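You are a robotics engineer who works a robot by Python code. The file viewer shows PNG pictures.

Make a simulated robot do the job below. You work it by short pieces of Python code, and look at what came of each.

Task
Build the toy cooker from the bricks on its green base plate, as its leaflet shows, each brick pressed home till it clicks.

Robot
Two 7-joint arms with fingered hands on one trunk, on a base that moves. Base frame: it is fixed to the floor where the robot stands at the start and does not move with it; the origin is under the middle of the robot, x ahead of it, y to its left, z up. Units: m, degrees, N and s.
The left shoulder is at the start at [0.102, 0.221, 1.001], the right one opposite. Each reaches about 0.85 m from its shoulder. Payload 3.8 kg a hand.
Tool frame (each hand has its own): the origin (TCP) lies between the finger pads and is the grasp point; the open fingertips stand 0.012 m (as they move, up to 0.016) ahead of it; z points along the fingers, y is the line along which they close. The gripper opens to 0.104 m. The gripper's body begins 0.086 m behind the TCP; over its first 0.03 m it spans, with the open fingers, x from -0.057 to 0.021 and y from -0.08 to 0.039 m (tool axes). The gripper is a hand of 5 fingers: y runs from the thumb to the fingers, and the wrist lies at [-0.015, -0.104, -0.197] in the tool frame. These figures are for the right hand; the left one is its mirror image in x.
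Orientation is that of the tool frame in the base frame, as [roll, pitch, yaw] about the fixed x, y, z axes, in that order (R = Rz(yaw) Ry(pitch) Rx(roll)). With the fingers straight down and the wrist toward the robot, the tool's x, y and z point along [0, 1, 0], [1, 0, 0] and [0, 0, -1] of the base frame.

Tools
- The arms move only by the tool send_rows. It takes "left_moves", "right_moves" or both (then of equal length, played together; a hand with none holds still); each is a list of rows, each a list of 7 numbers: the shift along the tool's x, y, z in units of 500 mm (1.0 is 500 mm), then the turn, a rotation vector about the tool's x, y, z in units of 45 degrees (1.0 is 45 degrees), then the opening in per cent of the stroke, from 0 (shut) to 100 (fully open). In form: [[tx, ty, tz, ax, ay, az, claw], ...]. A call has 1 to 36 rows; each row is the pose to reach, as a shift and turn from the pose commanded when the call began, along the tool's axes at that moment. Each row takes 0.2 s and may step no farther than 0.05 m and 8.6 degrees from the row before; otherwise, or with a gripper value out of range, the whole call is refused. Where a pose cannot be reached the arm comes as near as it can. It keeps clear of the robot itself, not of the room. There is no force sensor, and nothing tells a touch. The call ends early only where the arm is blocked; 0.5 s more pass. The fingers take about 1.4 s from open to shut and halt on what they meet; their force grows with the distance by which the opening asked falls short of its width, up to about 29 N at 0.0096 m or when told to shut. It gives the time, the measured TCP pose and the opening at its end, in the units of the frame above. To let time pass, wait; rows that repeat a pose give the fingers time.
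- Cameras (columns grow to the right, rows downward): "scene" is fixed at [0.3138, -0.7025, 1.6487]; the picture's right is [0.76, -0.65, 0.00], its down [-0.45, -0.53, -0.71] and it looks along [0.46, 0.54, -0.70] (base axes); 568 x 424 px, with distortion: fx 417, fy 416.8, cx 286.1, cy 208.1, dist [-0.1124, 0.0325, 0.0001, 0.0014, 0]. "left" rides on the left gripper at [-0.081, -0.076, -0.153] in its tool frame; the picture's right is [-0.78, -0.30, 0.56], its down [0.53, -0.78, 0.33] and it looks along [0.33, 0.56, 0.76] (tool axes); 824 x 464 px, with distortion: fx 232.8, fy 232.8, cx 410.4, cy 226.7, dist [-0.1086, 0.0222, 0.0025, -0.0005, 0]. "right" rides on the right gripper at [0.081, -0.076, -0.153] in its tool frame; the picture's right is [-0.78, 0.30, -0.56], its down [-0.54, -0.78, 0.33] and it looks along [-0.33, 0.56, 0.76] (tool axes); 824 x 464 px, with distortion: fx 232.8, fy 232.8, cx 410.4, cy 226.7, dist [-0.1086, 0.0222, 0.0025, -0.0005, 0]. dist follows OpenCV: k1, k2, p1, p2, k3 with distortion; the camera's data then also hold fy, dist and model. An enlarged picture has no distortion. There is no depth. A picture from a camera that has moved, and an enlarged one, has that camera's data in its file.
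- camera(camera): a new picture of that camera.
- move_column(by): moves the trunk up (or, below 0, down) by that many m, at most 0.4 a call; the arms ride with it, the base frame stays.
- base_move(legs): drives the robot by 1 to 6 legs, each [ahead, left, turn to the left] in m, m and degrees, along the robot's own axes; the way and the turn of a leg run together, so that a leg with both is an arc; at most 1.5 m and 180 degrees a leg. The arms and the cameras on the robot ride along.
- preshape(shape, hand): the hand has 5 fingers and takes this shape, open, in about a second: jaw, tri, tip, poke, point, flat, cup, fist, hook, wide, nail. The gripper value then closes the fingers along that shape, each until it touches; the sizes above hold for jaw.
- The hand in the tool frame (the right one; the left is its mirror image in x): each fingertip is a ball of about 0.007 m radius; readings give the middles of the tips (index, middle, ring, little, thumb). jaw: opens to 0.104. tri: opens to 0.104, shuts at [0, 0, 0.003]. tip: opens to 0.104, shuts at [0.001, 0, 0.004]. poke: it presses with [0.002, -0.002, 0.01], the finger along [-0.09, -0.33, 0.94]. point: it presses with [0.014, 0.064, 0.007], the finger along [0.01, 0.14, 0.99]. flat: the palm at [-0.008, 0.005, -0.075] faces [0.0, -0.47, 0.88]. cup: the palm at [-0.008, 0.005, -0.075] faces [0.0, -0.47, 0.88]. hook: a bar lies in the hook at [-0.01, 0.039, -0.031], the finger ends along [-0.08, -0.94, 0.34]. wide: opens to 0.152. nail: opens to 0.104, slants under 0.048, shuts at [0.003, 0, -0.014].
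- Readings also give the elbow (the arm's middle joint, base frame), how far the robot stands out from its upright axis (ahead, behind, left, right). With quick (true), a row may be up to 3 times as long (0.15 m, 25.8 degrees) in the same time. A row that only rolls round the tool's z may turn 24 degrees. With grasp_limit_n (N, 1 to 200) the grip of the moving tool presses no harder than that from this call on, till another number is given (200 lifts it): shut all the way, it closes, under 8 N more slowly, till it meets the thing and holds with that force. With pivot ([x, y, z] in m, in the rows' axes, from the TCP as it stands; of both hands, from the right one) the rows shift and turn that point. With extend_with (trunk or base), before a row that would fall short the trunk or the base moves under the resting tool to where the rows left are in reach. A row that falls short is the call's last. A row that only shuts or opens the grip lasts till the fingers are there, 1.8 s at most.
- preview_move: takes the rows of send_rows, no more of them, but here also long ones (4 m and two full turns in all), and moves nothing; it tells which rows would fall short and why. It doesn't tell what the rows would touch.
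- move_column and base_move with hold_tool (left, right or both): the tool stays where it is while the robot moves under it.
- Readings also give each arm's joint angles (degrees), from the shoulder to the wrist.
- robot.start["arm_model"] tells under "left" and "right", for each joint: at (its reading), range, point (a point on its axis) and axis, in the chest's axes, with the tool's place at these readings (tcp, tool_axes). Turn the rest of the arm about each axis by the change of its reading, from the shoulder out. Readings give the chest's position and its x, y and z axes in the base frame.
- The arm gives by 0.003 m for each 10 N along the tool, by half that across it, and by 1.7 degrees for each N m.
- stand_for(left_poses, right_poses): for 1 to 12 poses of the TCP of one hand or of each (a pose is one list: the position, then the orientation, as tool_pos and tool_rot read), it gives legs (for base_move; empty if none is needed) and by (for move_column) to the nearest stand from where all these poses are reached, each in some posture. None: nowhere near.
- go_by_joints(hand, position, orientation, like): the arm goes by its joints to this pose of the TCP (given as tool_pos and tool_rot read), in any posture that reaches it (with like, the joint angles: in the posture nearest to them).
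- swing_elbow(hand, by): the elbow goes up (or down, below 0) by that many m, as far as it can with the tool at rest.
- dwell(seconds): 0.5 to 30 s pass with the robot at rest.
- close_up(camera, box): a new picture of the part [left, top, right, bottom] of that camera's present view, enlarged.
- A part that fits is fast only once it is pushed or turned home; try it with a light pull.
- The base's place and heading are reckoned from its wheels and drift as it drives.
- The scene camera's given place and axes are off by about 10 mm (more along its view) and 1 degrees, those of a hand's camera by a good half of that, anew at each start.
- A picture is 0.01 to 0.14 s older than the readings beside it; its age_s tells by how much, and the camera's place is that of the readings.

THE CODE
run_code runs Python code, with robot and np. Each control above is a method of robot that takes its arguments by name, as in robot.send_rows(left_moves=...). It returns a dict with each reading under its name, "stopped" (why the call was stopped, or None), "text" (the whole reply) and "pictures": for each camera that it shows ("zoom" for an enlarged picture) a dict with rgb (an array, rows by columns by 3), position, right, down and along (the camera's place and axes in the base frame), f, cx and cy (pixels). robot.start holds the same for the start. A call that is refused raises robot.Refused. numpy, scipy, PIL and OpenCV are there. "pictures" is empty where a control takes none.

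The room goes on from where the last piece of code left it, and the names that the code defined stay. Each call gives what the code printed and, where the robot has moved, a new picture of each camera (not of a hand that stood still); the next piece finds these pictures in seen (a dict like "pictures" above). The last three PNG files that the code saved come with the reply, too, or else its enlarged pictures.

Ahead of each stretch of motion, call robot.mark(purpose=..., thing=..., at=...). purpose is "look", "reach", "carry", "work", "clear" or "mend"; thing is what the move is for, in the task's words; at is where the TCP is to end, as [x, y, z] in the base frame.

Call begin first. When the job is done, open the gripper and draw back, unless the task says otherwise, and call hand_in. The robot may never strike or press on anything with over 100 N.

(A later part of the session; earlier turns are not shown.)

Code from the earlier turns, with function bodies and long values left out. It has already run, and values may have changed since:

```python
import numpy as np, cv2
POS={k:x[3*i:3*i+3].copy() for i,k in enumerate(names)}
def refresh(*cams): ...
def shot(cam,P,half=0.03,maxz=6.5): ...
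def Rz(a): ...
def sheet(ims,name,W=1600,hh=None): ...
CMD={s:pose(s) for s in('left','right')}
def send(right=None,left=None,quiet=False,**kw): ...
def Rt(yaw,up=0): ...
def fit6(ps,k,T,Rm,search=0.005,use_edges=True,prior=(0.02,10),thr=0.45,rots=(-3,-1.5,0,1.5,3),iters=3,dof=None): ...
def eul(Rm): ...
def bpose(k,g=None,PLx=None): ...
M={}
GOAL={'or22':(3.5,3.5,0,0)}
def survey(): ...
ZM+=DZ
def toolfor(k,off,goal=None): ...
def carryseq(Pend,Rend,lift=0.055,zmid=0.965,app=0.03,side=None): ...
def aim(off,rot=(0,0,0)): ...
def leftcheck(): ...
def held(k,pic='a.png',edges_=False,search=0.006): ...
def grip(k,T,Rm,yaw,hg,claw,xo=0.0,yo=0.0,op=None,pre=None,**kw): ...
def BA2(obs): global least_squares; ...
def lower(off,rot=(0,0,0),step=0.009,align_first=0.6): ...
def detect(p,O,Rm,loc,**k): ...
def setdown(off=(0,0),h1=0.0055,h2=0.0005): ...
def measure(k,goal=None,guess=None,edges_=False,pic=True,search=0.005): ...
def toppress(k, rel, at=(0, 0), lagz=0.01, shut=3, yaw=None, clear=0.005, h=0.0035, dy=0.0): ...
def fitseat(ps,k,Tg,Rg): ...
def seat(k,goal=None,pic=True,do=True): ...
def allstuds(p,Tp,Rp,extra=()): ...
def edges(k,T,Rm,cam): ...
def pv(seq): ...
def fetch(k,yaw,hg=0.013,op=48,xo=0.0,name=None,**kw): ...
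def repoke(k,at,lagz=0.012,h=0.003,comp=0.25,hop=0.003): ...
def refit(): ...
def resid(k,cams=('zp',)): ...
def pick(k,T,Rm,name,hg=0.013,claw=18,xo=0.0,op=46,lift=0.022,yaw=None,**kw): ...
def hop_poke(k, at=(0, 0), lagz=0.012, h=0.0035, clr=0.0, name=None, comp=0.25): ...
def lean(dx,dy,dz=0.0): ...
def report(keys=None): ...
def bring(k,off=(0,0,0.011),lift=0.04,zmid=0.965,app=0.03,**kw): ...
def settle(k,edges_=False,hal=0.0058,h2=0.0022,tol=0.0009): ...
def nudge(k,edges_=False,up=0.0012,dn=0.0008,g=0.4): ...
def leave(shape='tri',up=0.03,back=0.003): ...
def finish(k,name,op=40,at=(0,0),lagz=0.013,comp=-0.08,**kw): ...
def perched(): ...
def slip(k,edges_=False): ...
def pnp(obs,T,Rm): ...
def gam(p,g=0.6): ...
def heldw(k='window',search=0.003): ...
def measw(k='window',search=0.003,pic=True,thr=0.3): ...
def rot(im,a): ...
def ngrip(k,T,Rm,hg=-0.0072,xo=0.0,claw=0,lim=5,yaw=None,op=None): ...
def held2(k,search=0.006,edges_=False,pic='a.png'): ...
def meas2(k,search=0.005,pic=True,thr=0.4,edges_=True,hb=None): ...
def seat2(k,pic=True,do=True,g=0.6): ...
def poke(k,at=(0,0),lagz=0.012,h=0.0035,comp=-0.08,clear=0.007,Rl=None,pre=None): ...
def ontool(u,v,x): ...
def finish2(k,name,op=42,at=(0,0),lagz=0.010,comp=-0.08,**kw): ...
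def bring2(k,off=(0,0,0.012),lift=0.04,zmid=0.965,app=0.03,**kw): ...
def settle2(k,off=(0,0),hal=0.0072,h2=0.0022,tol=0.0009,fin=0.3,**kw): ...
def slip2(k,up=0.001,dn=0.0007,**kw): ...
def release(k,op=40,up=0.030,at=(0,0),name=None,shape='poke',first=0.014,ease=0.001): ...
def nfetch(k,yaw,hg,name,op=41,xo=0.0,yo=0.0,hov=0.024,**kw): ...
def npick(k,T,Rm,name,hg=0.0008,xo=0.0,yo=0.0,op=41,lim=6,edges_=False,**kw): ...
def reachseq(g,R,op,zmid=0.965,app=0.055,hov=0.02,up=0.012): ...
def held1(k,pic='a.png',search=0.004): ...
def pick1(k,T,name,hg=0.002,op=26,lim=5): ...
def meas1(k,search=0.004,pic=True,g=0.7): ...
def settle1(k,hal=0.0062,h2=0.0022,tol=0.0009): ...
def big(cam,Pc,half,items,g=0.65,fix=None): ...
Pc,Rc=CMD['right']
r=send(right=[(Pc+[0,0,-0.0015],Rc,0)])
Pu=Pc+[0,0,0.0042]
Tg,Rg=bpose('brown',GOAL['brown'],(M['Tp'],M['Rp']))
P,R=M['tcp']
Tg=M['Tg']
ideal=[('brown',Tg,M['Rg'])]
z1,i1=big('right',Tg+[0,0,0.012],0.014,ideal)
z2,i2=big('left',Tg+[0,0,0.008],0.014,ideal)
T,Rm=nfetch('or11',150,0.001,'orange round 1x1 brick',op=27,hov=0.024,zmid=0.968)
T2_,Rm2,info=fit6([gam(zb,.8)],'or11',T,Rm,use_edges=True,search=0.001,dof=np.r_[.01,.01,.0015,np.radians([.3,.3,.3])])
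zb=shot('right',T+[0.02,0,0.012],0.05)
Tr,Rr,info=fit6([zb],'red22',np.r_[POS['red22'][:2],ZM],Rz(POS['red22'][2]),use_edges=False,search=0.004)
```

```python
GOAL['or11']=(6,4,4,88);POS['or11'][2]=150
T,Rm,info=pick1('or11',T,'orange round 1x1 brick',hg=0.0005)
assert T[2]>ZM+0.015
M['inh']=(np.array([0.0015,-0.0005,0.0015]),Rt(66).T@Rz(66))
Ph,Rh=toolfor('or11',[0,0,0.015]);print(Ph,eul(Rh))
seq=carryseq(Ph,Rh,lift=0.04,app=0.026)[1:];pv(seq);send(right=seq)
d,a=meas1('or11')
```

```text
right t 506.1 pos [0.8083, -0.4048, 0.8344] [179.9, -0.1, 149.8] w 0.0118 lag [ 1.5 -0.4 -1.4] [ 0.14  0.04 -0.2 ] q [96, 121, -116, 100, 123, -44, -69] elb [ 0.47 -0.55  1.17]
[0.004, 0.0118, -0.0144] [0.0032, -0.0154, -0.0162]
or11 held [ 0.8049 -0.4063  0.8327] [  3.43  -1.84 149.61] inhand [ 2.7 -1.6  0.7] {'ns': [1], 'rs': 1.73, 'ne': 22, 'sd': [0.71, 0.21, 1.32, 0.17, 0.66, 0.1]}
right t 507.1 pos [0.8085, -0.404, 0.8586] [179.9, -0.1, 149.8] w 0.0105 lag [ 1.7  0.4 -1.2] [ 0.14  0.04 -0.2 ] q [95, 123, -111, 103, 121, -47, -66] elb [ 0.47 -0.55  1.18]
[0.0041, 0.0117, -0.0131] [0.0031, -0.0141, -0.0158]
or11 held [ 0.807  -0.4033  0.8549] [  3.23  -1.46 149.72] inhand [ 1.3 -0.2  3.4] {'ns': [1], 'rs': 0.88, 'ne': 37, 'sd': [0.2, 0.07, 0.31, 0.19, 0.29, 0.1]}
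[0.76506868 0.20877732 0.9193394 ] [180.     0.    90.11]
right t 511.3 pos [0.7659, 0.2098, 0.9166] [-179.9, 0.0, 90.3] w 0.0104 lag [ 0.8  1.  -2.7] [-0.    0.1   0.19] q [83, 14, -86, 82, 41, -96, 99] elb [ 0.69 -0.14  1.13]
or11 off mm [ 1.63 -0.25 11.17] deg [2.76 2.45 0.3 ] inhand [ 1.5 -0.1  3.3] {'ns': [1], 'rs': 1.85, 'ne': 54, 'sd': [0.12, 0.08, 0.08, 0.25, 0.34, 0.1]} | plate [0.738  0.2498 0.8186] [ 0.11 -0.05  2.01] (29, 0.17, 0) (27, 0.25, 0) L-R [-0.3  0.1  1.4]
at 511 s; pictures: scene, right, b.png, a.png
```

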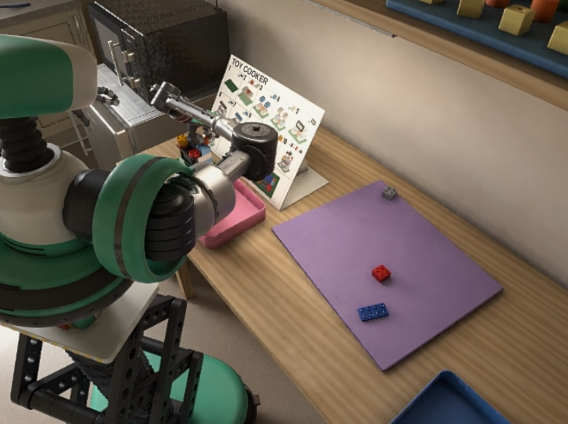

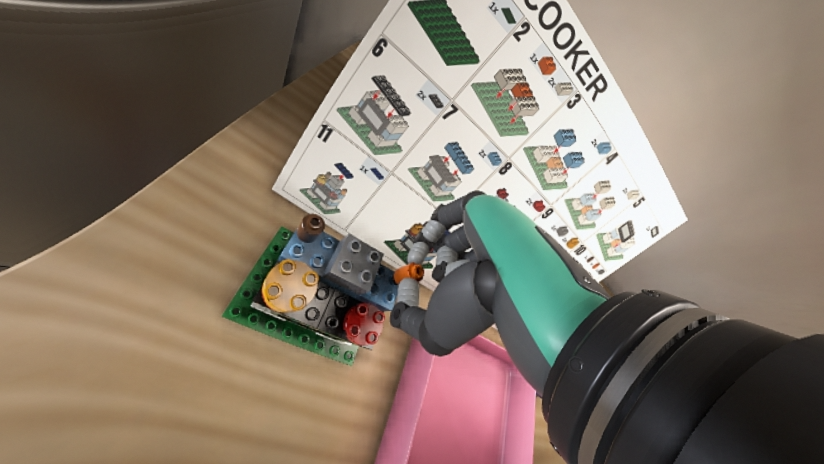

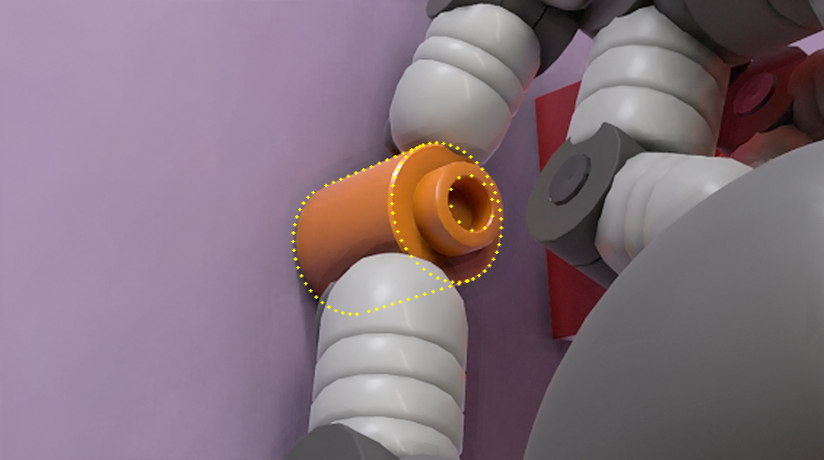

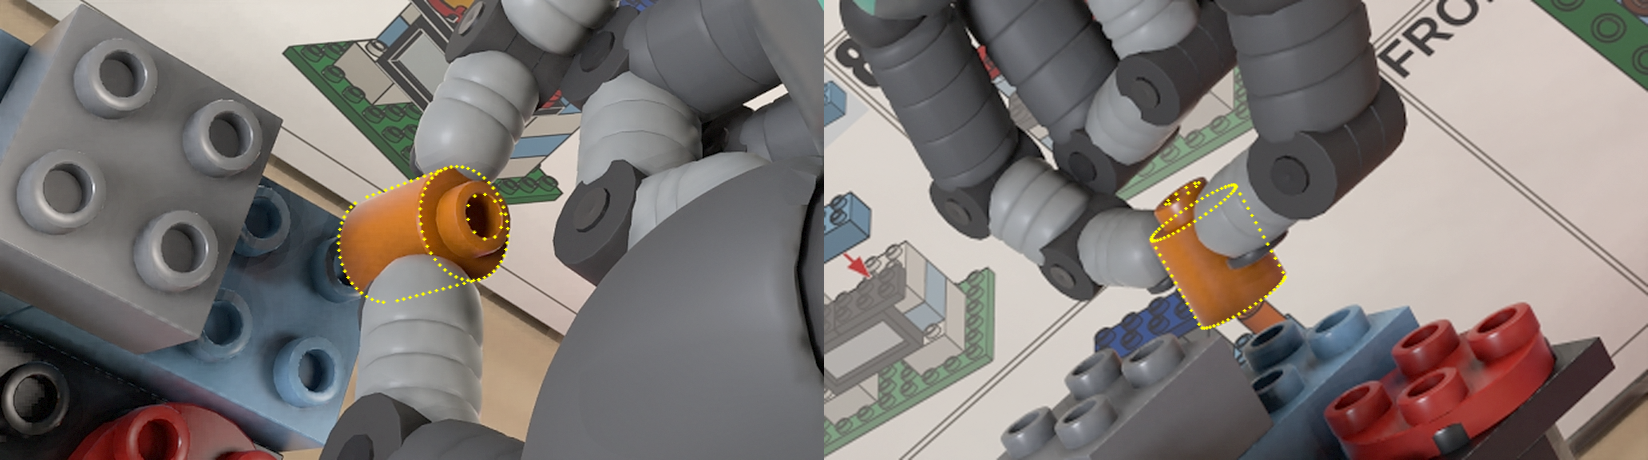

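```python
d,a=settle1('or11',tol=0.0007)
```

```text
right t 512.0 pos [0.7636, 0.2092, 0.9133] [178.2, 1.7, 90.3] w 0.0104 lag [ 0.3  0.1 -1.1] [ 0.17 -0.02  0.22] q [83, 13, -87, 81, 40, -97, 99] elb [ 0.69 -0.13  1.13]
or11 off mm [-0.67 -0.48  7.5 ] deg [0.18 1.75 0.25] inhand [ 1.3 -0.6  3. ] {'ns': [1], 'rs': 1.62, 'ne': 43, 'sd': [0.15, 0.08, 0.07, 0.2, 0.38, 0.1]} | plate [0.7376 0.2496 0.8197] [ 0.12 -0.06  2.09] (26, 0.19, 0) (27, 0.29, 1) L-R [0.1 0.4 0.3]
right t 512.7 pos [0.7644, 0.2099, 0.91] [177.8, 2.0, 90.2] w 0.0104 lag [ 0.4  0.3 -3.1] [-0.1   0.11  0.14] q [83, 12, -88, 80, 40, -97, 99] elb [ 0.69 -0.13  1.12]
or11 off mm [-0.15  0.41  4.74] deg [-0.1   1.48  0.27] inhand [ 1.2 -0.6  3.2] {'ns': [1], 'rs': 1.64, 'ne': 49, 'sd': [0.09, 0.07, 0.1, 0.19, 0.32, 0.1]} | plate [0.739  0.2508 0.8195] [ 0.11 -0.05  2.09] (26, 0.19, 0) (27, 0.4, 0) L-R [-1.3 -0.7  0.5]
right t 513.4 pos [0.7652, 0.2099, 0.9102] [177.2, 2.0, 90.2] w 0.0104 lag [ 1.1  0.7 -0.4] [-0.15 -0.05  0.16] q [83, 12, -88, 80, 39, -97, 99] elb [ 0.69 -0.13  1.12]
or11 off mm [ 1.34 -0.23  3.55] deg [0.35 1.37 0.24] inhand [ 1.3 -0.7  2.9] {'ns': [1], 'rs': 1.58, 'ne': 44, 'sd': [0.09, 0.08, 0.13, 0.18, 0.23, 0.1]} | plate [0.737  0.2501 0.8196] [ 0.15 -0.02  2.01] (26, 0.17, 0) (27, 0.32, 0) L-R [ 0.6 -0.2  0.5]
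at 513 s; pictures: scene, right, a.png
```

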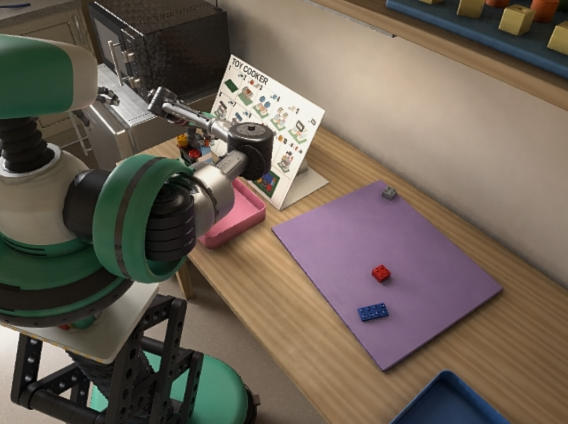

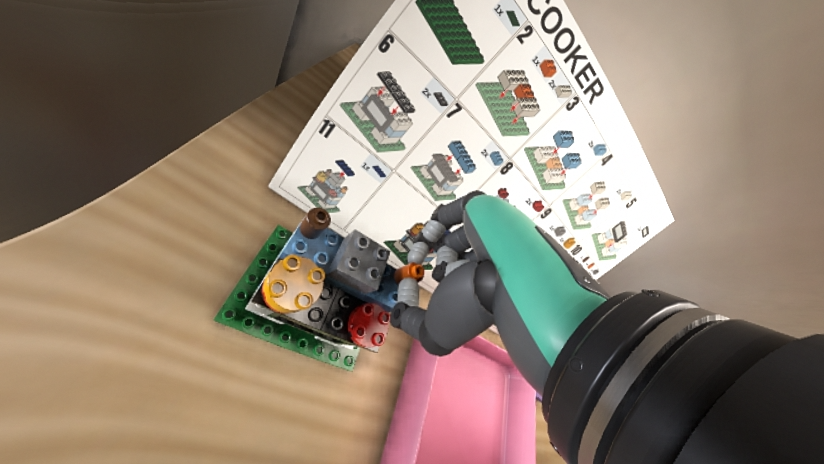

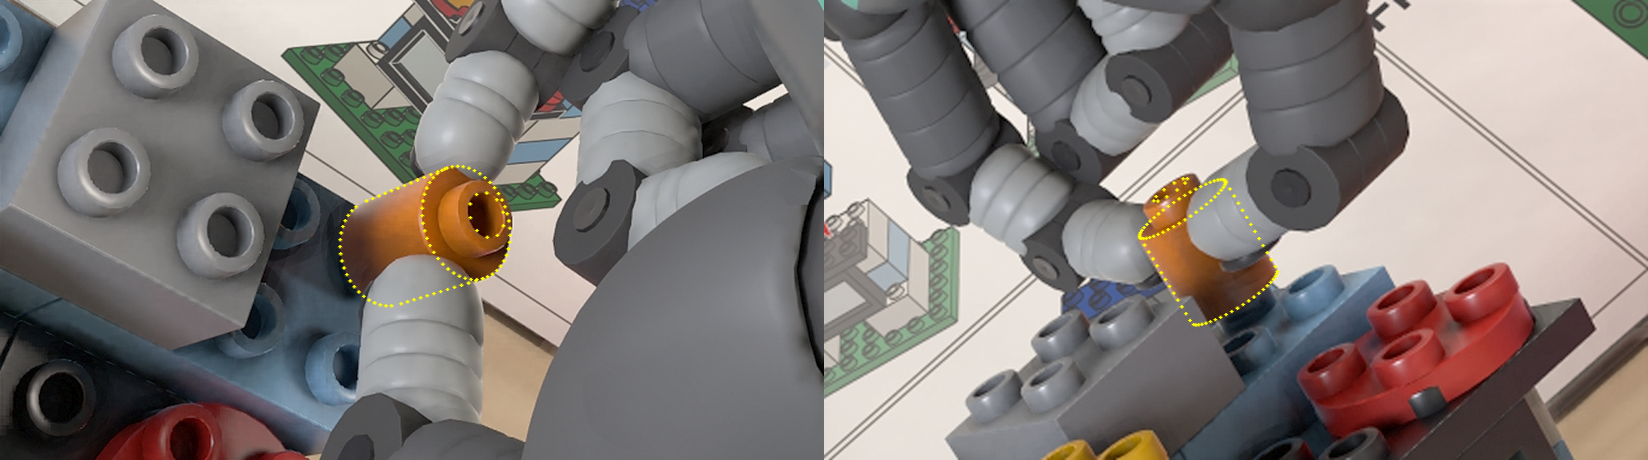

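```python
Tg=M['Tg'];ideal=[('or11',Tg+[0,0,0.004],M['Rg'])]
z1,i1=big('right',Tg+[0,0,0.012],0.014,ideal);z2,i2=big('left',Tg+[0,0,0.012],0.014,ideal)
sheet([i1,cv2.resize(i2[115:345,206:618],None,fx=2,fy=2,interpolation=cv2.INTER_CUBIC)],'a.png',W=1700)
```

```text
at 513 s; pictures: a.png
```

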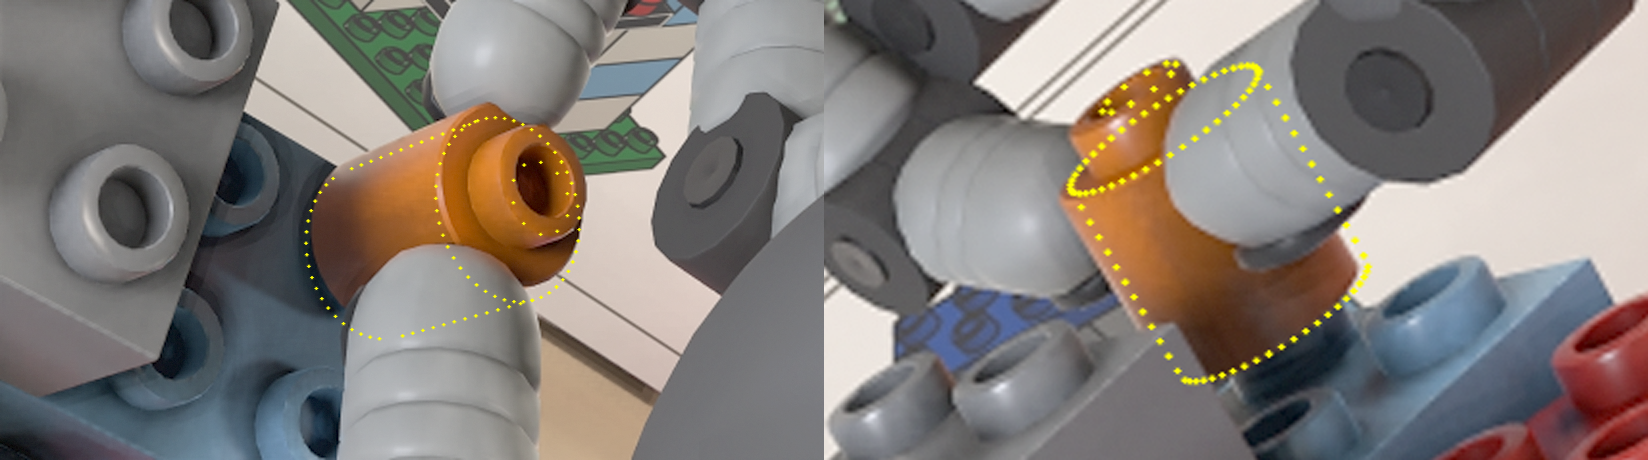

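```python
Pc,Rc=CMD['right'];v=M['Rp']@np.array([-0.0014,0.0001,0])
r=send(right=[(Pc+[0,0,0.0014]+v,Rc,0),(Pc+[0,0,-0.0003]+v,Rc,0)])
d,a=meas1('or11',pic=False)
def eye(k,h):
    Tg=M['Tg'];ideal=[(k,Tg+[0,0,h],M['Rg'])]
    z1,i1=big('right',Tg+[0,0,0.012],0.014,ideal);z2,i2=big('left',Tg+[0,0,0.012],0.014,ideal)
    sheet([i1,cv2.resize(i2[115:345,206:618],None,fx=2,fy=2,interpolation=cv2.INTER_CUBIC)],'a.png',W=1700)
eye('or11',0.0033)
```

```text
right t 514.2 pos [0.7632, 0.2088, 0.909] [177.2, 2.0, 90.2] w 0.0104 lag [ 0.5 -0.4 -1.3] [-0.15 -0.05  0.16] q [83, 12, -88, 81, 39, -97, 100] elb [ 0.69 -0.13  1.12]
or11 off mm [-0.39 -0.08  3.5 ] deg [-0.03  0.36  0.26] inhand [ 1.3 -0.6  2.8] {'ns': [1], 'rs': 1.66, 'ne': 51, 'sd': [0.08, 0.06, 0.1, 0.18, 0.21, 0.1]} | plate [0.738  0.2509 0.8204] [ 0.14 -0.03  2.  ] (26, 0.17, 0) (27, 0.28, 0) L-R [-0.7 -0.6 -0.3]
at 514 s; pictures: scene, a.png
```

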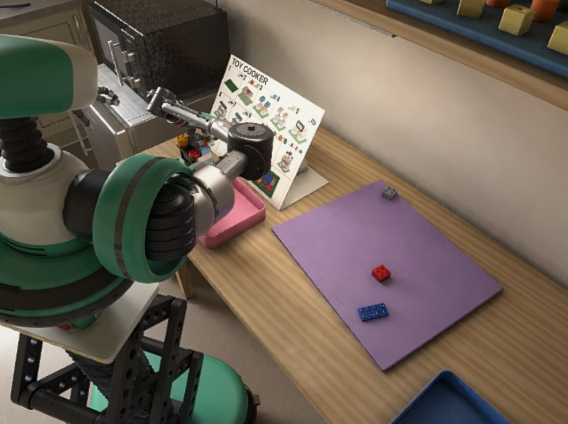

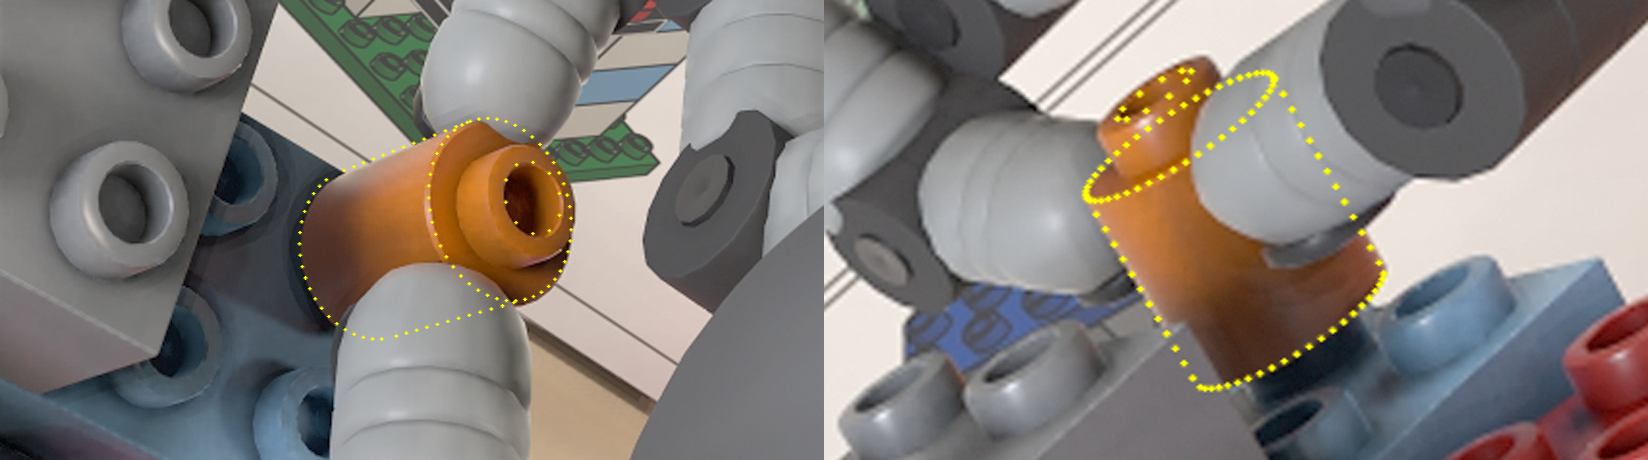

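```python
robot.mark(purpose='work',thing='orange round 1x1 brick',at=(M['tcp'][0]-[0,0,0.004]).tolist())
Pc,Rc=CMD['right'];v=M['Rp']@np.array([0.0003,0,0])
r=send(right=[(Pc+[0,0,-0.0012]+v,Rc,0),(Pc+[0,0,-0.0035]+v,Rc,0)],grasp_limit_n=9)
d,a=meas1('or11',pic=False)
if d[2]<0.0031:
    Pc,Rc=CMD['right'];r=send(right=[(Pc+[0,0,-0.0022],Rc,0),(Pc+[0,0,-(d[2]+0.002)],Rc,0)]);d,a=meas1('or11',pic=False)
eye('or11',0)
```

```text
right t 514.9 pos [0.7636, 0.209, 0.9067] [177.2, 2.0, 90.2] w 0.0096 lag [ 0.6 -0.3 -0.1] [-0.15 -0.05  0.16] q [82, 12, -88, 81, 38, -97, 100] elb [ 0.69 -0.13  1.12]
or11 off mm [ 0.13 -0.23  0.85] deg [0.09 0.32 0.6 ] inhand [ 1.  -0.9  2.8] {'ns': [1], 'rs': 1.83, 'ne': 57, 'sd': [0.09, 0.06, 0.07, 0.19, 0.28, 0.1]} | plate [0.737  0.2501 0.8186] [ 0.14 -0.02  1.68] (27, 0.16, 0) (27, 0.32, 0) L-R [ 0.1 -0.2  1.3]
right t 515.5 pos [0.7639, 0.2106, 0.9044] [177.0, 1.7, 90.3] w 0.0095 lag [0.9 1.3 0.5] [ 0.15 -0.25  0.27] q [82, 12, -88, 80, 38, -97, 100] elb [ 0.69 -0.13  1.12]
or11 off mm [ 0.33 -0.21 -0.52] deg [0.93 0.66 0.69] inhand [ 1.1 -0.9  2.8] {'ns': [1], 'rs': 1.73, 'ne': 41, 'sd': [0.11, 0.07, 0.07, 0.2, 0.35, 0.1]} | plate [0.737  0.2501 0.8189] [ 0.17 -0.08  1.64] (26, 0.18, 0) (24, 0.25, 1) L-R [-0.5  0.1  2.3]
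at 516 s; pictures: scene, right, a.png
```

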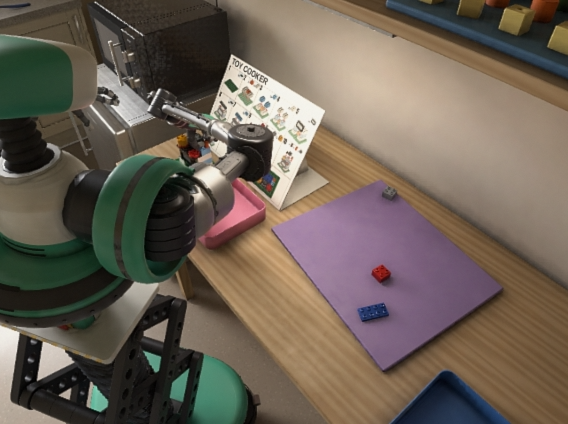

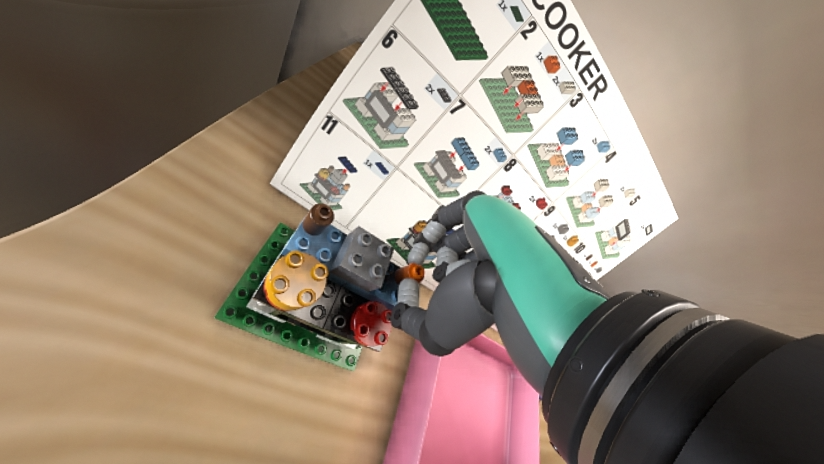

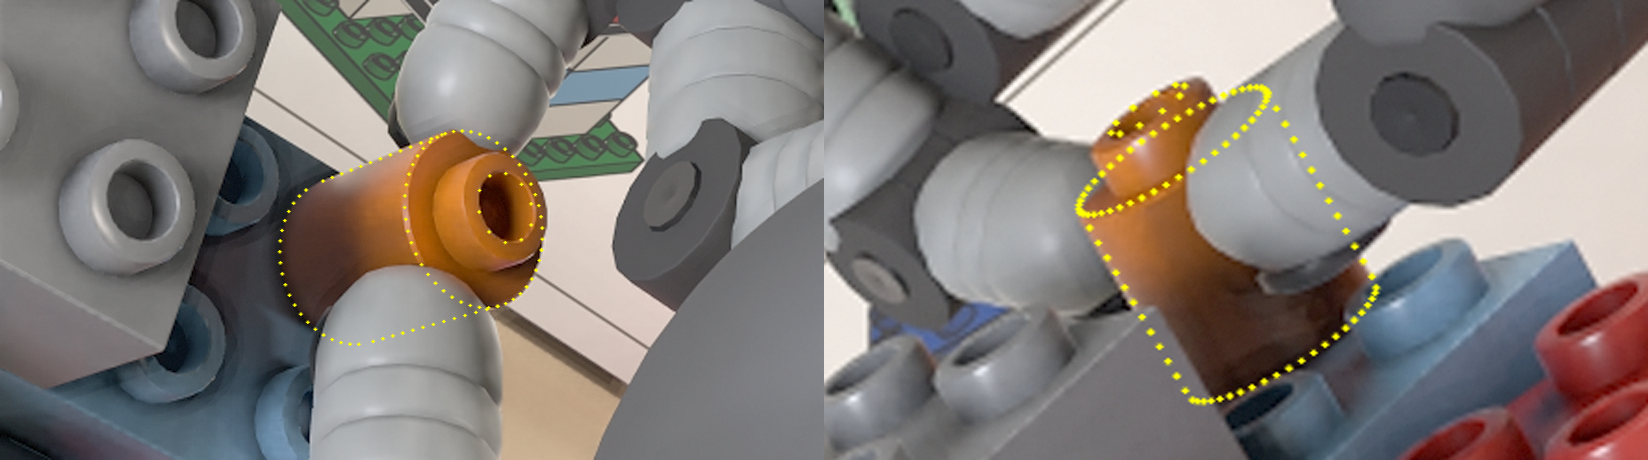

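```python
Pc,Rc=CMD['right']
Pu=Pc+[0,0,0.0022]
send(right=[(Pc+[0,0,-0.0015],Rc,0)])
robot.mark(purpose='clear',thing='orange round 1x1 brick',at=(Pu+[0,0,0.035]).tolist())
send(right=[(Pu,Rc,0),(Pu,Rc,25),(Pu+[0,0,0.008],Rc,26),(Pu+[0,0,0.022],Rc,28),(Pu+[0,0,0.034],Rt(92),32)])
def check1(k):
    print(survey());Tg,Rg=bpose(k,GOAL[k],(M['Tp'],M['Rp']));P,R=M['tcp'];M['inh']=(R.T@(Tg-P),R.T@Rg)
    return meas1(k,search=0.001,pic=False)
check1('brown');eye('brown',0);import shutil;shutil.copy('a.png','b.png')
check1('or11');eye('or11',0)
```

```text
right t 516.0 pos [0.7638, 0.2105, 0.9041] [176.9, 1.7, 90.2] w 0.0096 lag [0.8 1.2 1.7] [ 0.15 -0.35  0.17] q [82, 12, -88, 80, 38, -96, 100] elb [ 0.69 -0.12  1.12]
right t 518.2 pos [0.7645, 0.2096, 0.9381] [180.0, 0.0, 91.8] w 0.0336 lag [ 1.5  0.3 -2. ] [-0.   0.  -0.2] q [85, 15, -85, 84, 43, -97, 97] elb [ 0.7  -0.14  1.13]
plate [0.7379 0.2496 0.8198] [0.07 0.02 1.73] (30, 0.19, 0) (27, 0.26, 0) L-R [-1.5  1.1  0.4]
brown off mm [ 0.01 -0.34 -0.  ] deg [-1.1   0.74  0.01] inhand [81.8 -2.4 36.2] {'ns': [1, 1], 'rs': 0.49, 'ne': 57, 'sd': [0.04, 0.05, 0.06, 0.16, 0.15, 0.1]} | plate [0.7379 0.2497 0.8198] [0.09 0.03 1.72] (29, 0.16, 0) (27, 0.28, 0) L-R [-1.5  1.1  0.5]
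plate [0.7379 0.2496 0.8197] [0.09 0.03 1.72] (29, 0.15, 0) (27, 0.29, 1) L-R [-1.5  1.   0.5]
or11 off mm [-0.03  0.08 -0.21] deg [ 0.52  1.41 -0.  ] inhand [ 2.2 -2.5 36.7] {'ns': [1, 1], 'rs': 1.12, 'ne': 46, 'sd': [0.08, 0.12, 0.05, 0.35, 0.22, 0.1]} | plate [0.7379 0.2496 0.8197] [0.09 0.03 1.72] (29, 0.16, 0) (27, 0.28, 0) L-R [-1.5  1.1  0.5]
at 518 s; pictures: scene, right, b.png, a.png
```

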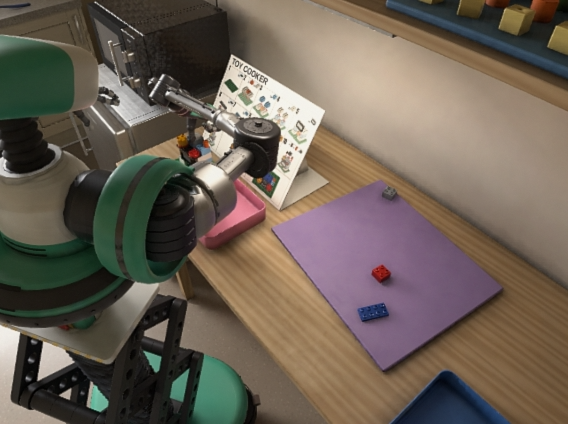

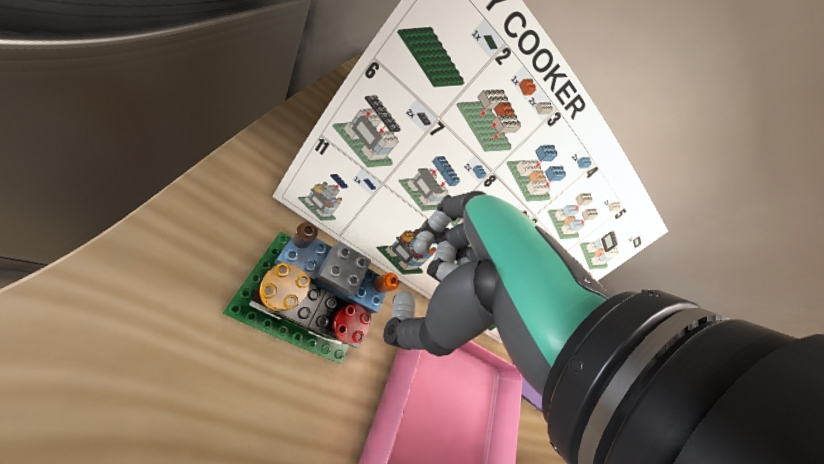

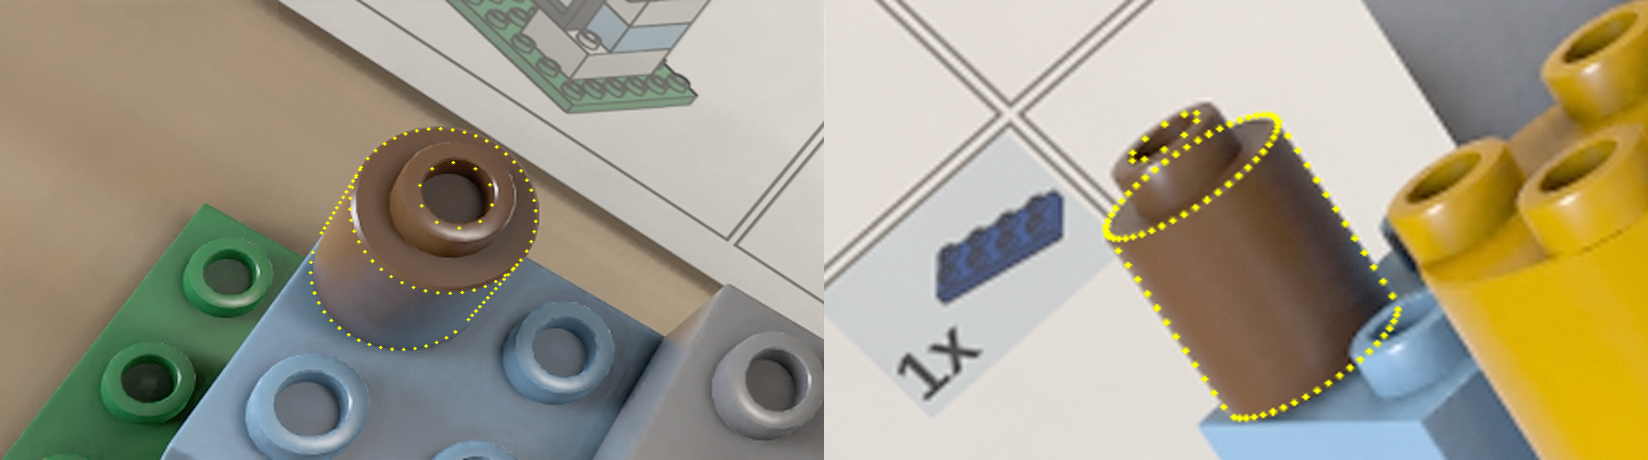

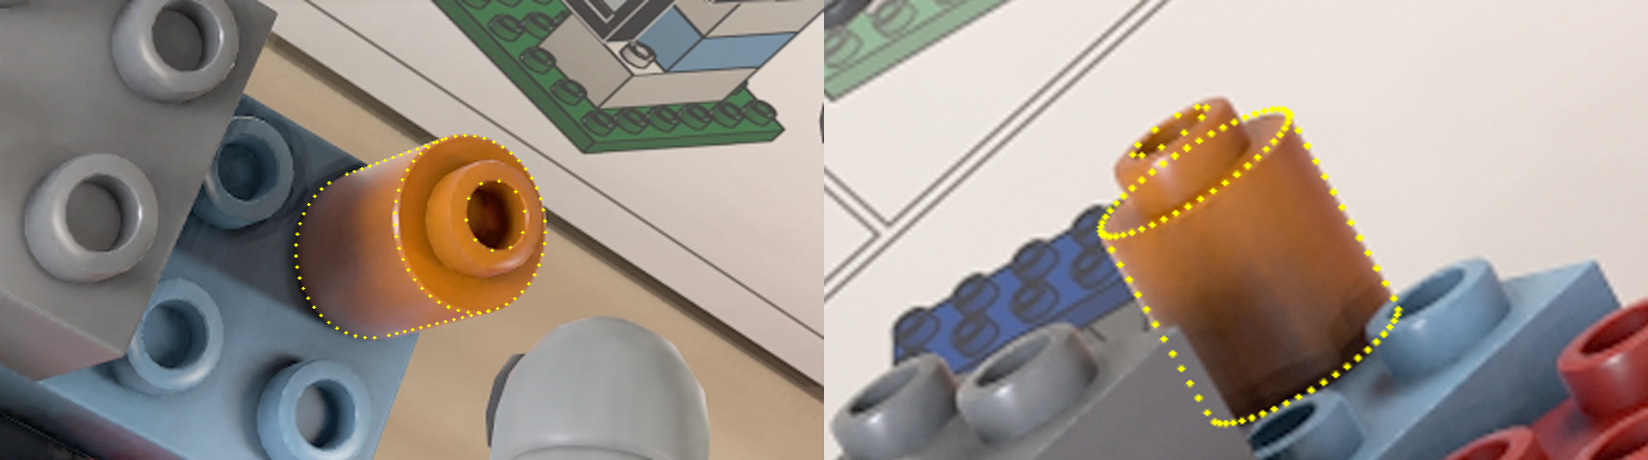

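```python
GOAL['greyF']=(3.5,3.5,5,-90)
T,Rm=nfetch('greyF',103,0.0,'grey 2x2 brick',op=42,hov=0.025,zmid=0.98)
print(T,eul(Rm))
```

```text
right t 522.1 pos [1.0852, -0.2325, 0.8557] [-180.0, -0.1, 103.0] w 0.0432 lag [ 0.6  0.2 -1.2] [ 0.1   0.02 -0.  ] q [76, 66, -83, 60, 76, -40, 22] elb [ 0.69 -0.39  1.14]
plate by left cam [0.7365 0.2506 0.8201] [-0.03 -0.14  1.78] (28, 0.28, 0)
greyF at [ 1.0838 -0.2333  0.8324] [-3.000e-02 -2.000e-02 -7.742e+01] vs [ 1.08460e+00 -2.32700e-01  2.82644e+02] [4] 0.03 tcp-cmd [-0.   0.3 -1.2]
[ 1.0837587  -0.233346    0.83238838] [-3.000e-02 -2.000e-02 -7.742e+01]
at 522 s; pictures: scene, right, a.png
```

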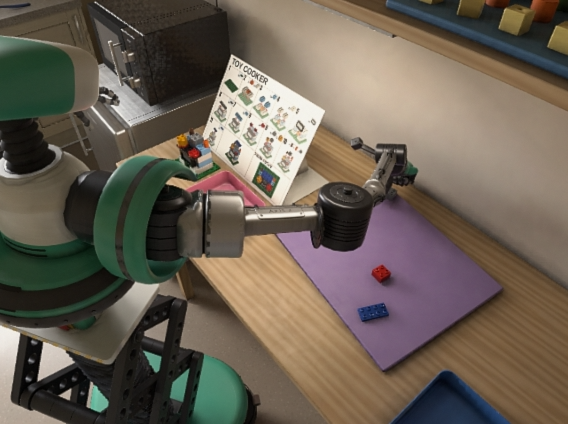

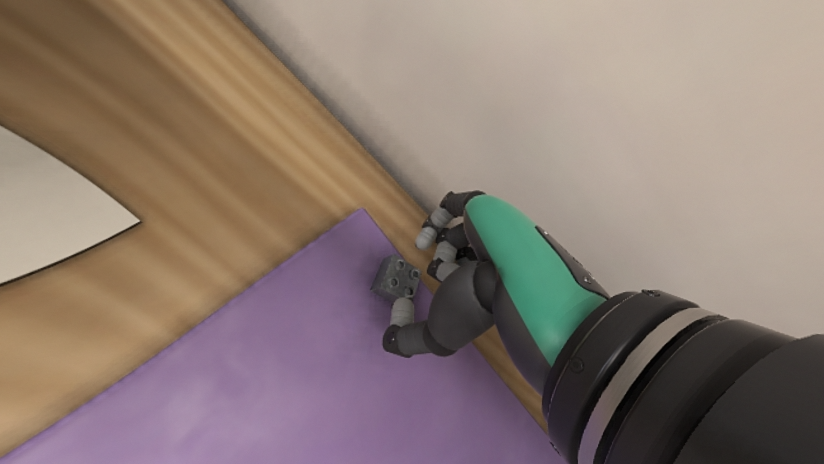

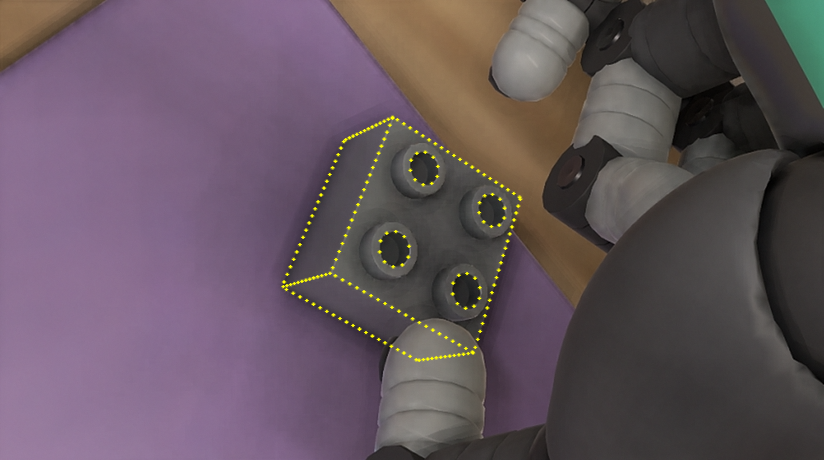

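```python
info=npick('greyF',T,Rm,'grey 2x2 brick',hg=-0.0003,xo=-0.001,op=41,lim=6)
print(info if not isinstance(info,dict) else {k:v for k,v in info.items() if k!='pts'})
print(M['slip'])
print(eul(toolfor('greyF',(0,0,0.013))[1]), toolfor('greyF',(0,0,0.013))[0])
```

```text
right t 524.6 pos [1.0855, -0.2354, 0.8321] [-180.0, -0.1, 103.0] w 0.0266 lag [ 1.3  0.2 -1.2] [0.14 0.11 0.22] q [73, 64, -83, 57, 77, -37, 21] elb [ 0.69 -0.39  1.13]
[[0.0021, 0.0199, -0.0138], [-0.0086, -0.0025, -0.0522], [-0.0251, -0.0069, -0.0601], [-0.0361, -0.0071, -0.067], [0.0016, -0.0233, -0.0147]]
greyF gripped [ 1.0826 -0.2329  0.8328] [ -0.22   0.08 -78.35] inhand [ 3.3 -0.6  0.2] [3] 0.0
right t 525.8 pos [1.0856, -0.2367, 0.8557] [-180.0, -0.1, 103.0] w 0.0262 lag [ 1.4 -1.1 -1.6] [0.14 0.11 0.22] q [75, 66, -82, 60, 76, -40, 21] elb [ 0.69 -0.39  1.13]
[0.0021, 0.0199, -0.0138] [0.0015, -0.0216, -0.0146]
greyF held [ 1.085  -0.2333  0.8558] [ -0.09   0.12 -77.46] inhand [ 3.4 -0.6  0.3] [4] 0.07
(array([ 1.08497643, -0.23326446,  0.85582494]), array([[ 0.21708403,  0.97615098,  0.00194794],
       [-0.97615074,  0.21708733, -0.00167867],
       [-0.0020615 , -0.00153707,  0.99999669]]), {'ns': [4], 'rs': 0.07, 'ne': 0, 'sd': [0.37, 0.29, 0.43, 0.34, 0.34, 0.18]})
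[ 1.03107194e-04 -5.13893868e-05  8.64177476e-05]
[-1.7993e+02  7.0000e-02  9.2100e+01] [0.75459172 0.2467904  0.93535682]
at 526 s; pictures: scene, right, b.png, a.png
```

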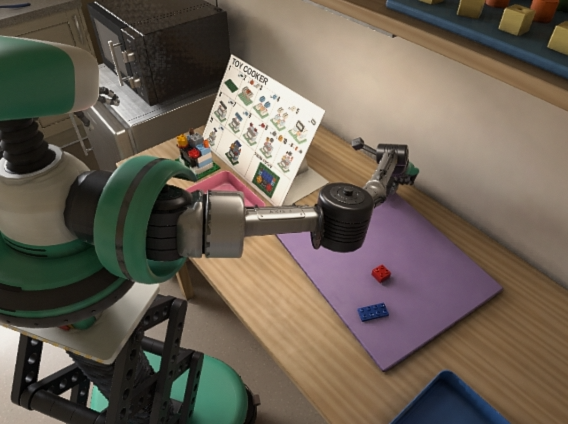

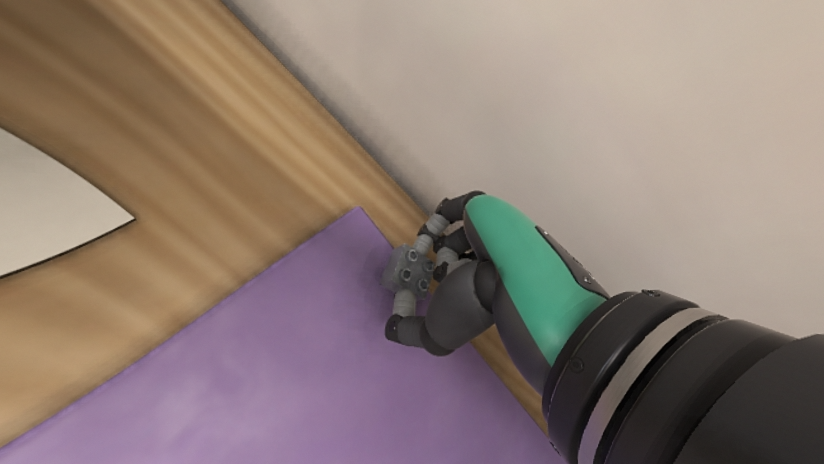

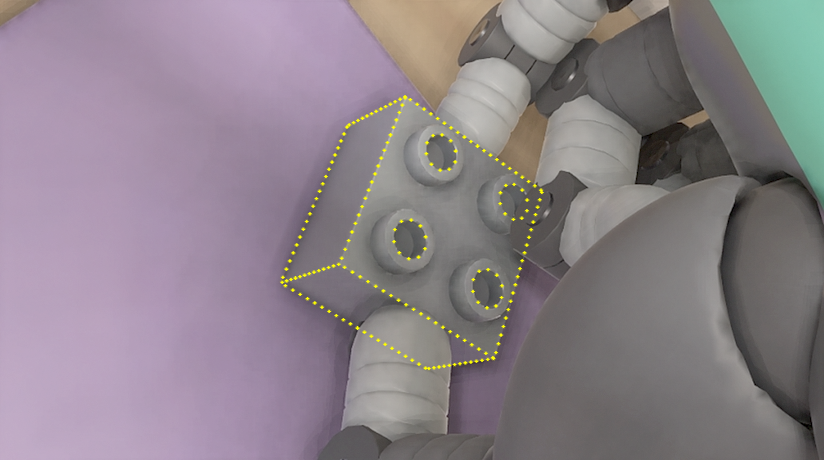

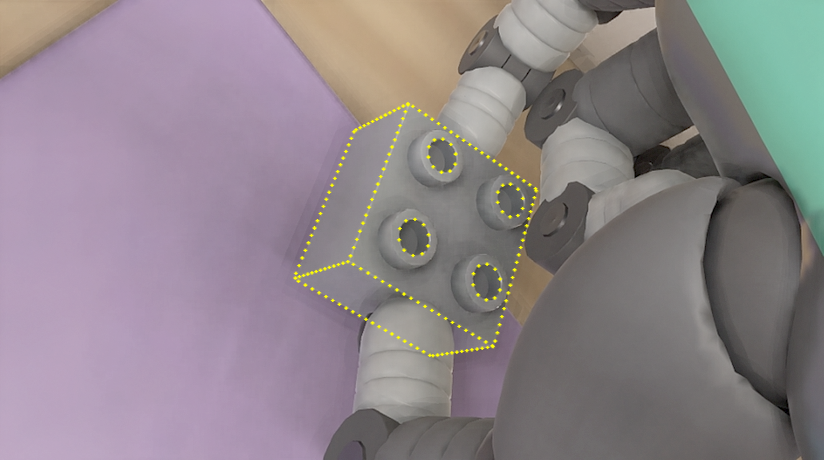

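```python
r=bring2('greyF',off=(0,0,0.013),app=0.03,zmid=0.975,edges_=False)
```

```text
[0.7546 0.2468 0.9354] [-1.7993e+02  7.0000e-02  9.2100e+01]
right t 530.3 pos [0.7553, 0.2477, 0.9355] [-179.8, 0.0, 92.2] w 0.0261 lag [0.7 0.9 0.1] [0.07 0.14 0.1 ] q [85, 7, -85, 74, 42, -95, 96] elb [ 0.68 -0.1   1.14]
greyF off mm [ 1.71 -0.51 11.65] deg [-0.28  0.6   0.61] (right only [ 1.7 -0.5 11.6] ) inhand [ 3.2 -0.3  0.7] [4] 0.09 0 | plate [0.7362 0.2515 0.8189] [ 0.12 -0.03  1.75] (21, 0.15, 1) (24, 0.36, 0) L-R [ 0.1 -0.9  1.5]
at 530 s; pictures: scene, right, a.png
```

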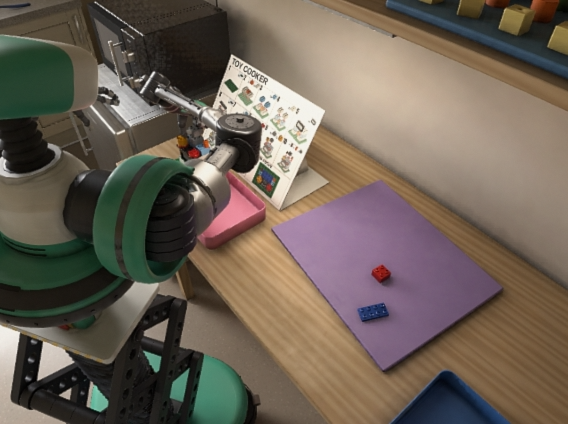

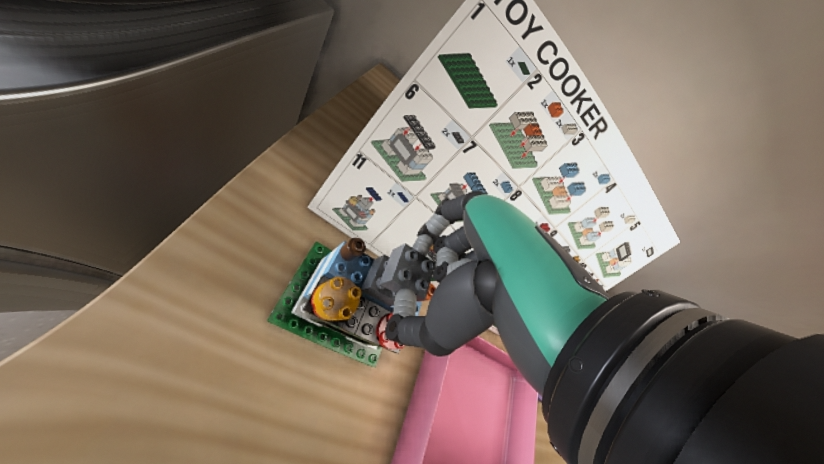

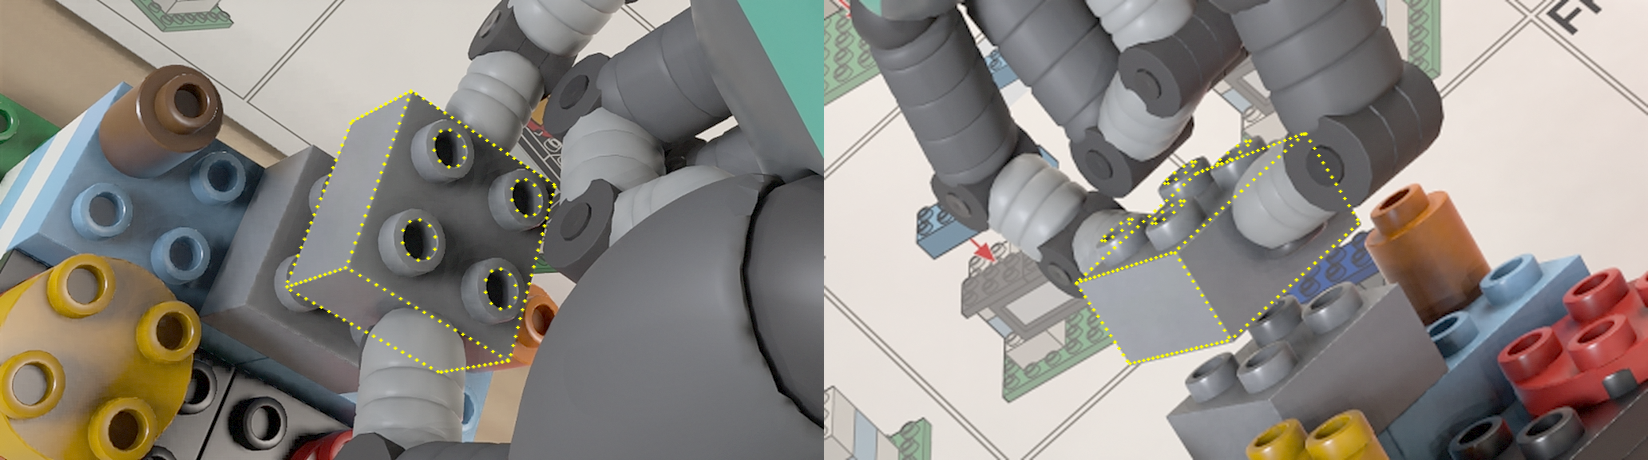

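```python
settle2('greyF',hal=0.0062,edges_=False)
print('perched ok' , perched())
```

```text
greyF off mm [-0.38  0.01  5.6 ] deg [-0.41  0.55  0.78] (right only [-0.4  0.   5.6] ) inhand [ 2.7 -0.1  1. ] [3] 0.0 0 | plate [0.737  0.2521 0.8207] [ 0.25 -0.11  1.81] (19, 0.12, 0) (22, 0.31, 0) L-R [-0.7 -1.4 -0.3]
right t 531.5 pos [0.7529, 0.2479, 0.9261] [179.4, 0.0, 91.3] w 0.0263 lag [-0.3  0.6 -0.4] [-0.29 -0.   -0.04] q [85, 6, -86, 73, 41, -95, 97] elb [ 0.68 -0.1   1.13]
greyF off mm [0.02 0.05 3.19] deg [0.21 0.04 0.03] (right only [0.  0.1 3.2] ) inhand [ 2.9 -0.1  0.5] [3] 0.0 0 | plate [0.7377 0.251  0.8203] [ 0.21 -0.14  1.8 ] (20, 0.14, 0) (21, 0.3, 0) L-R [-1.  -0.7 -0. ]
perched ok True
at 532 s; pictures: scene, right, a.png
```

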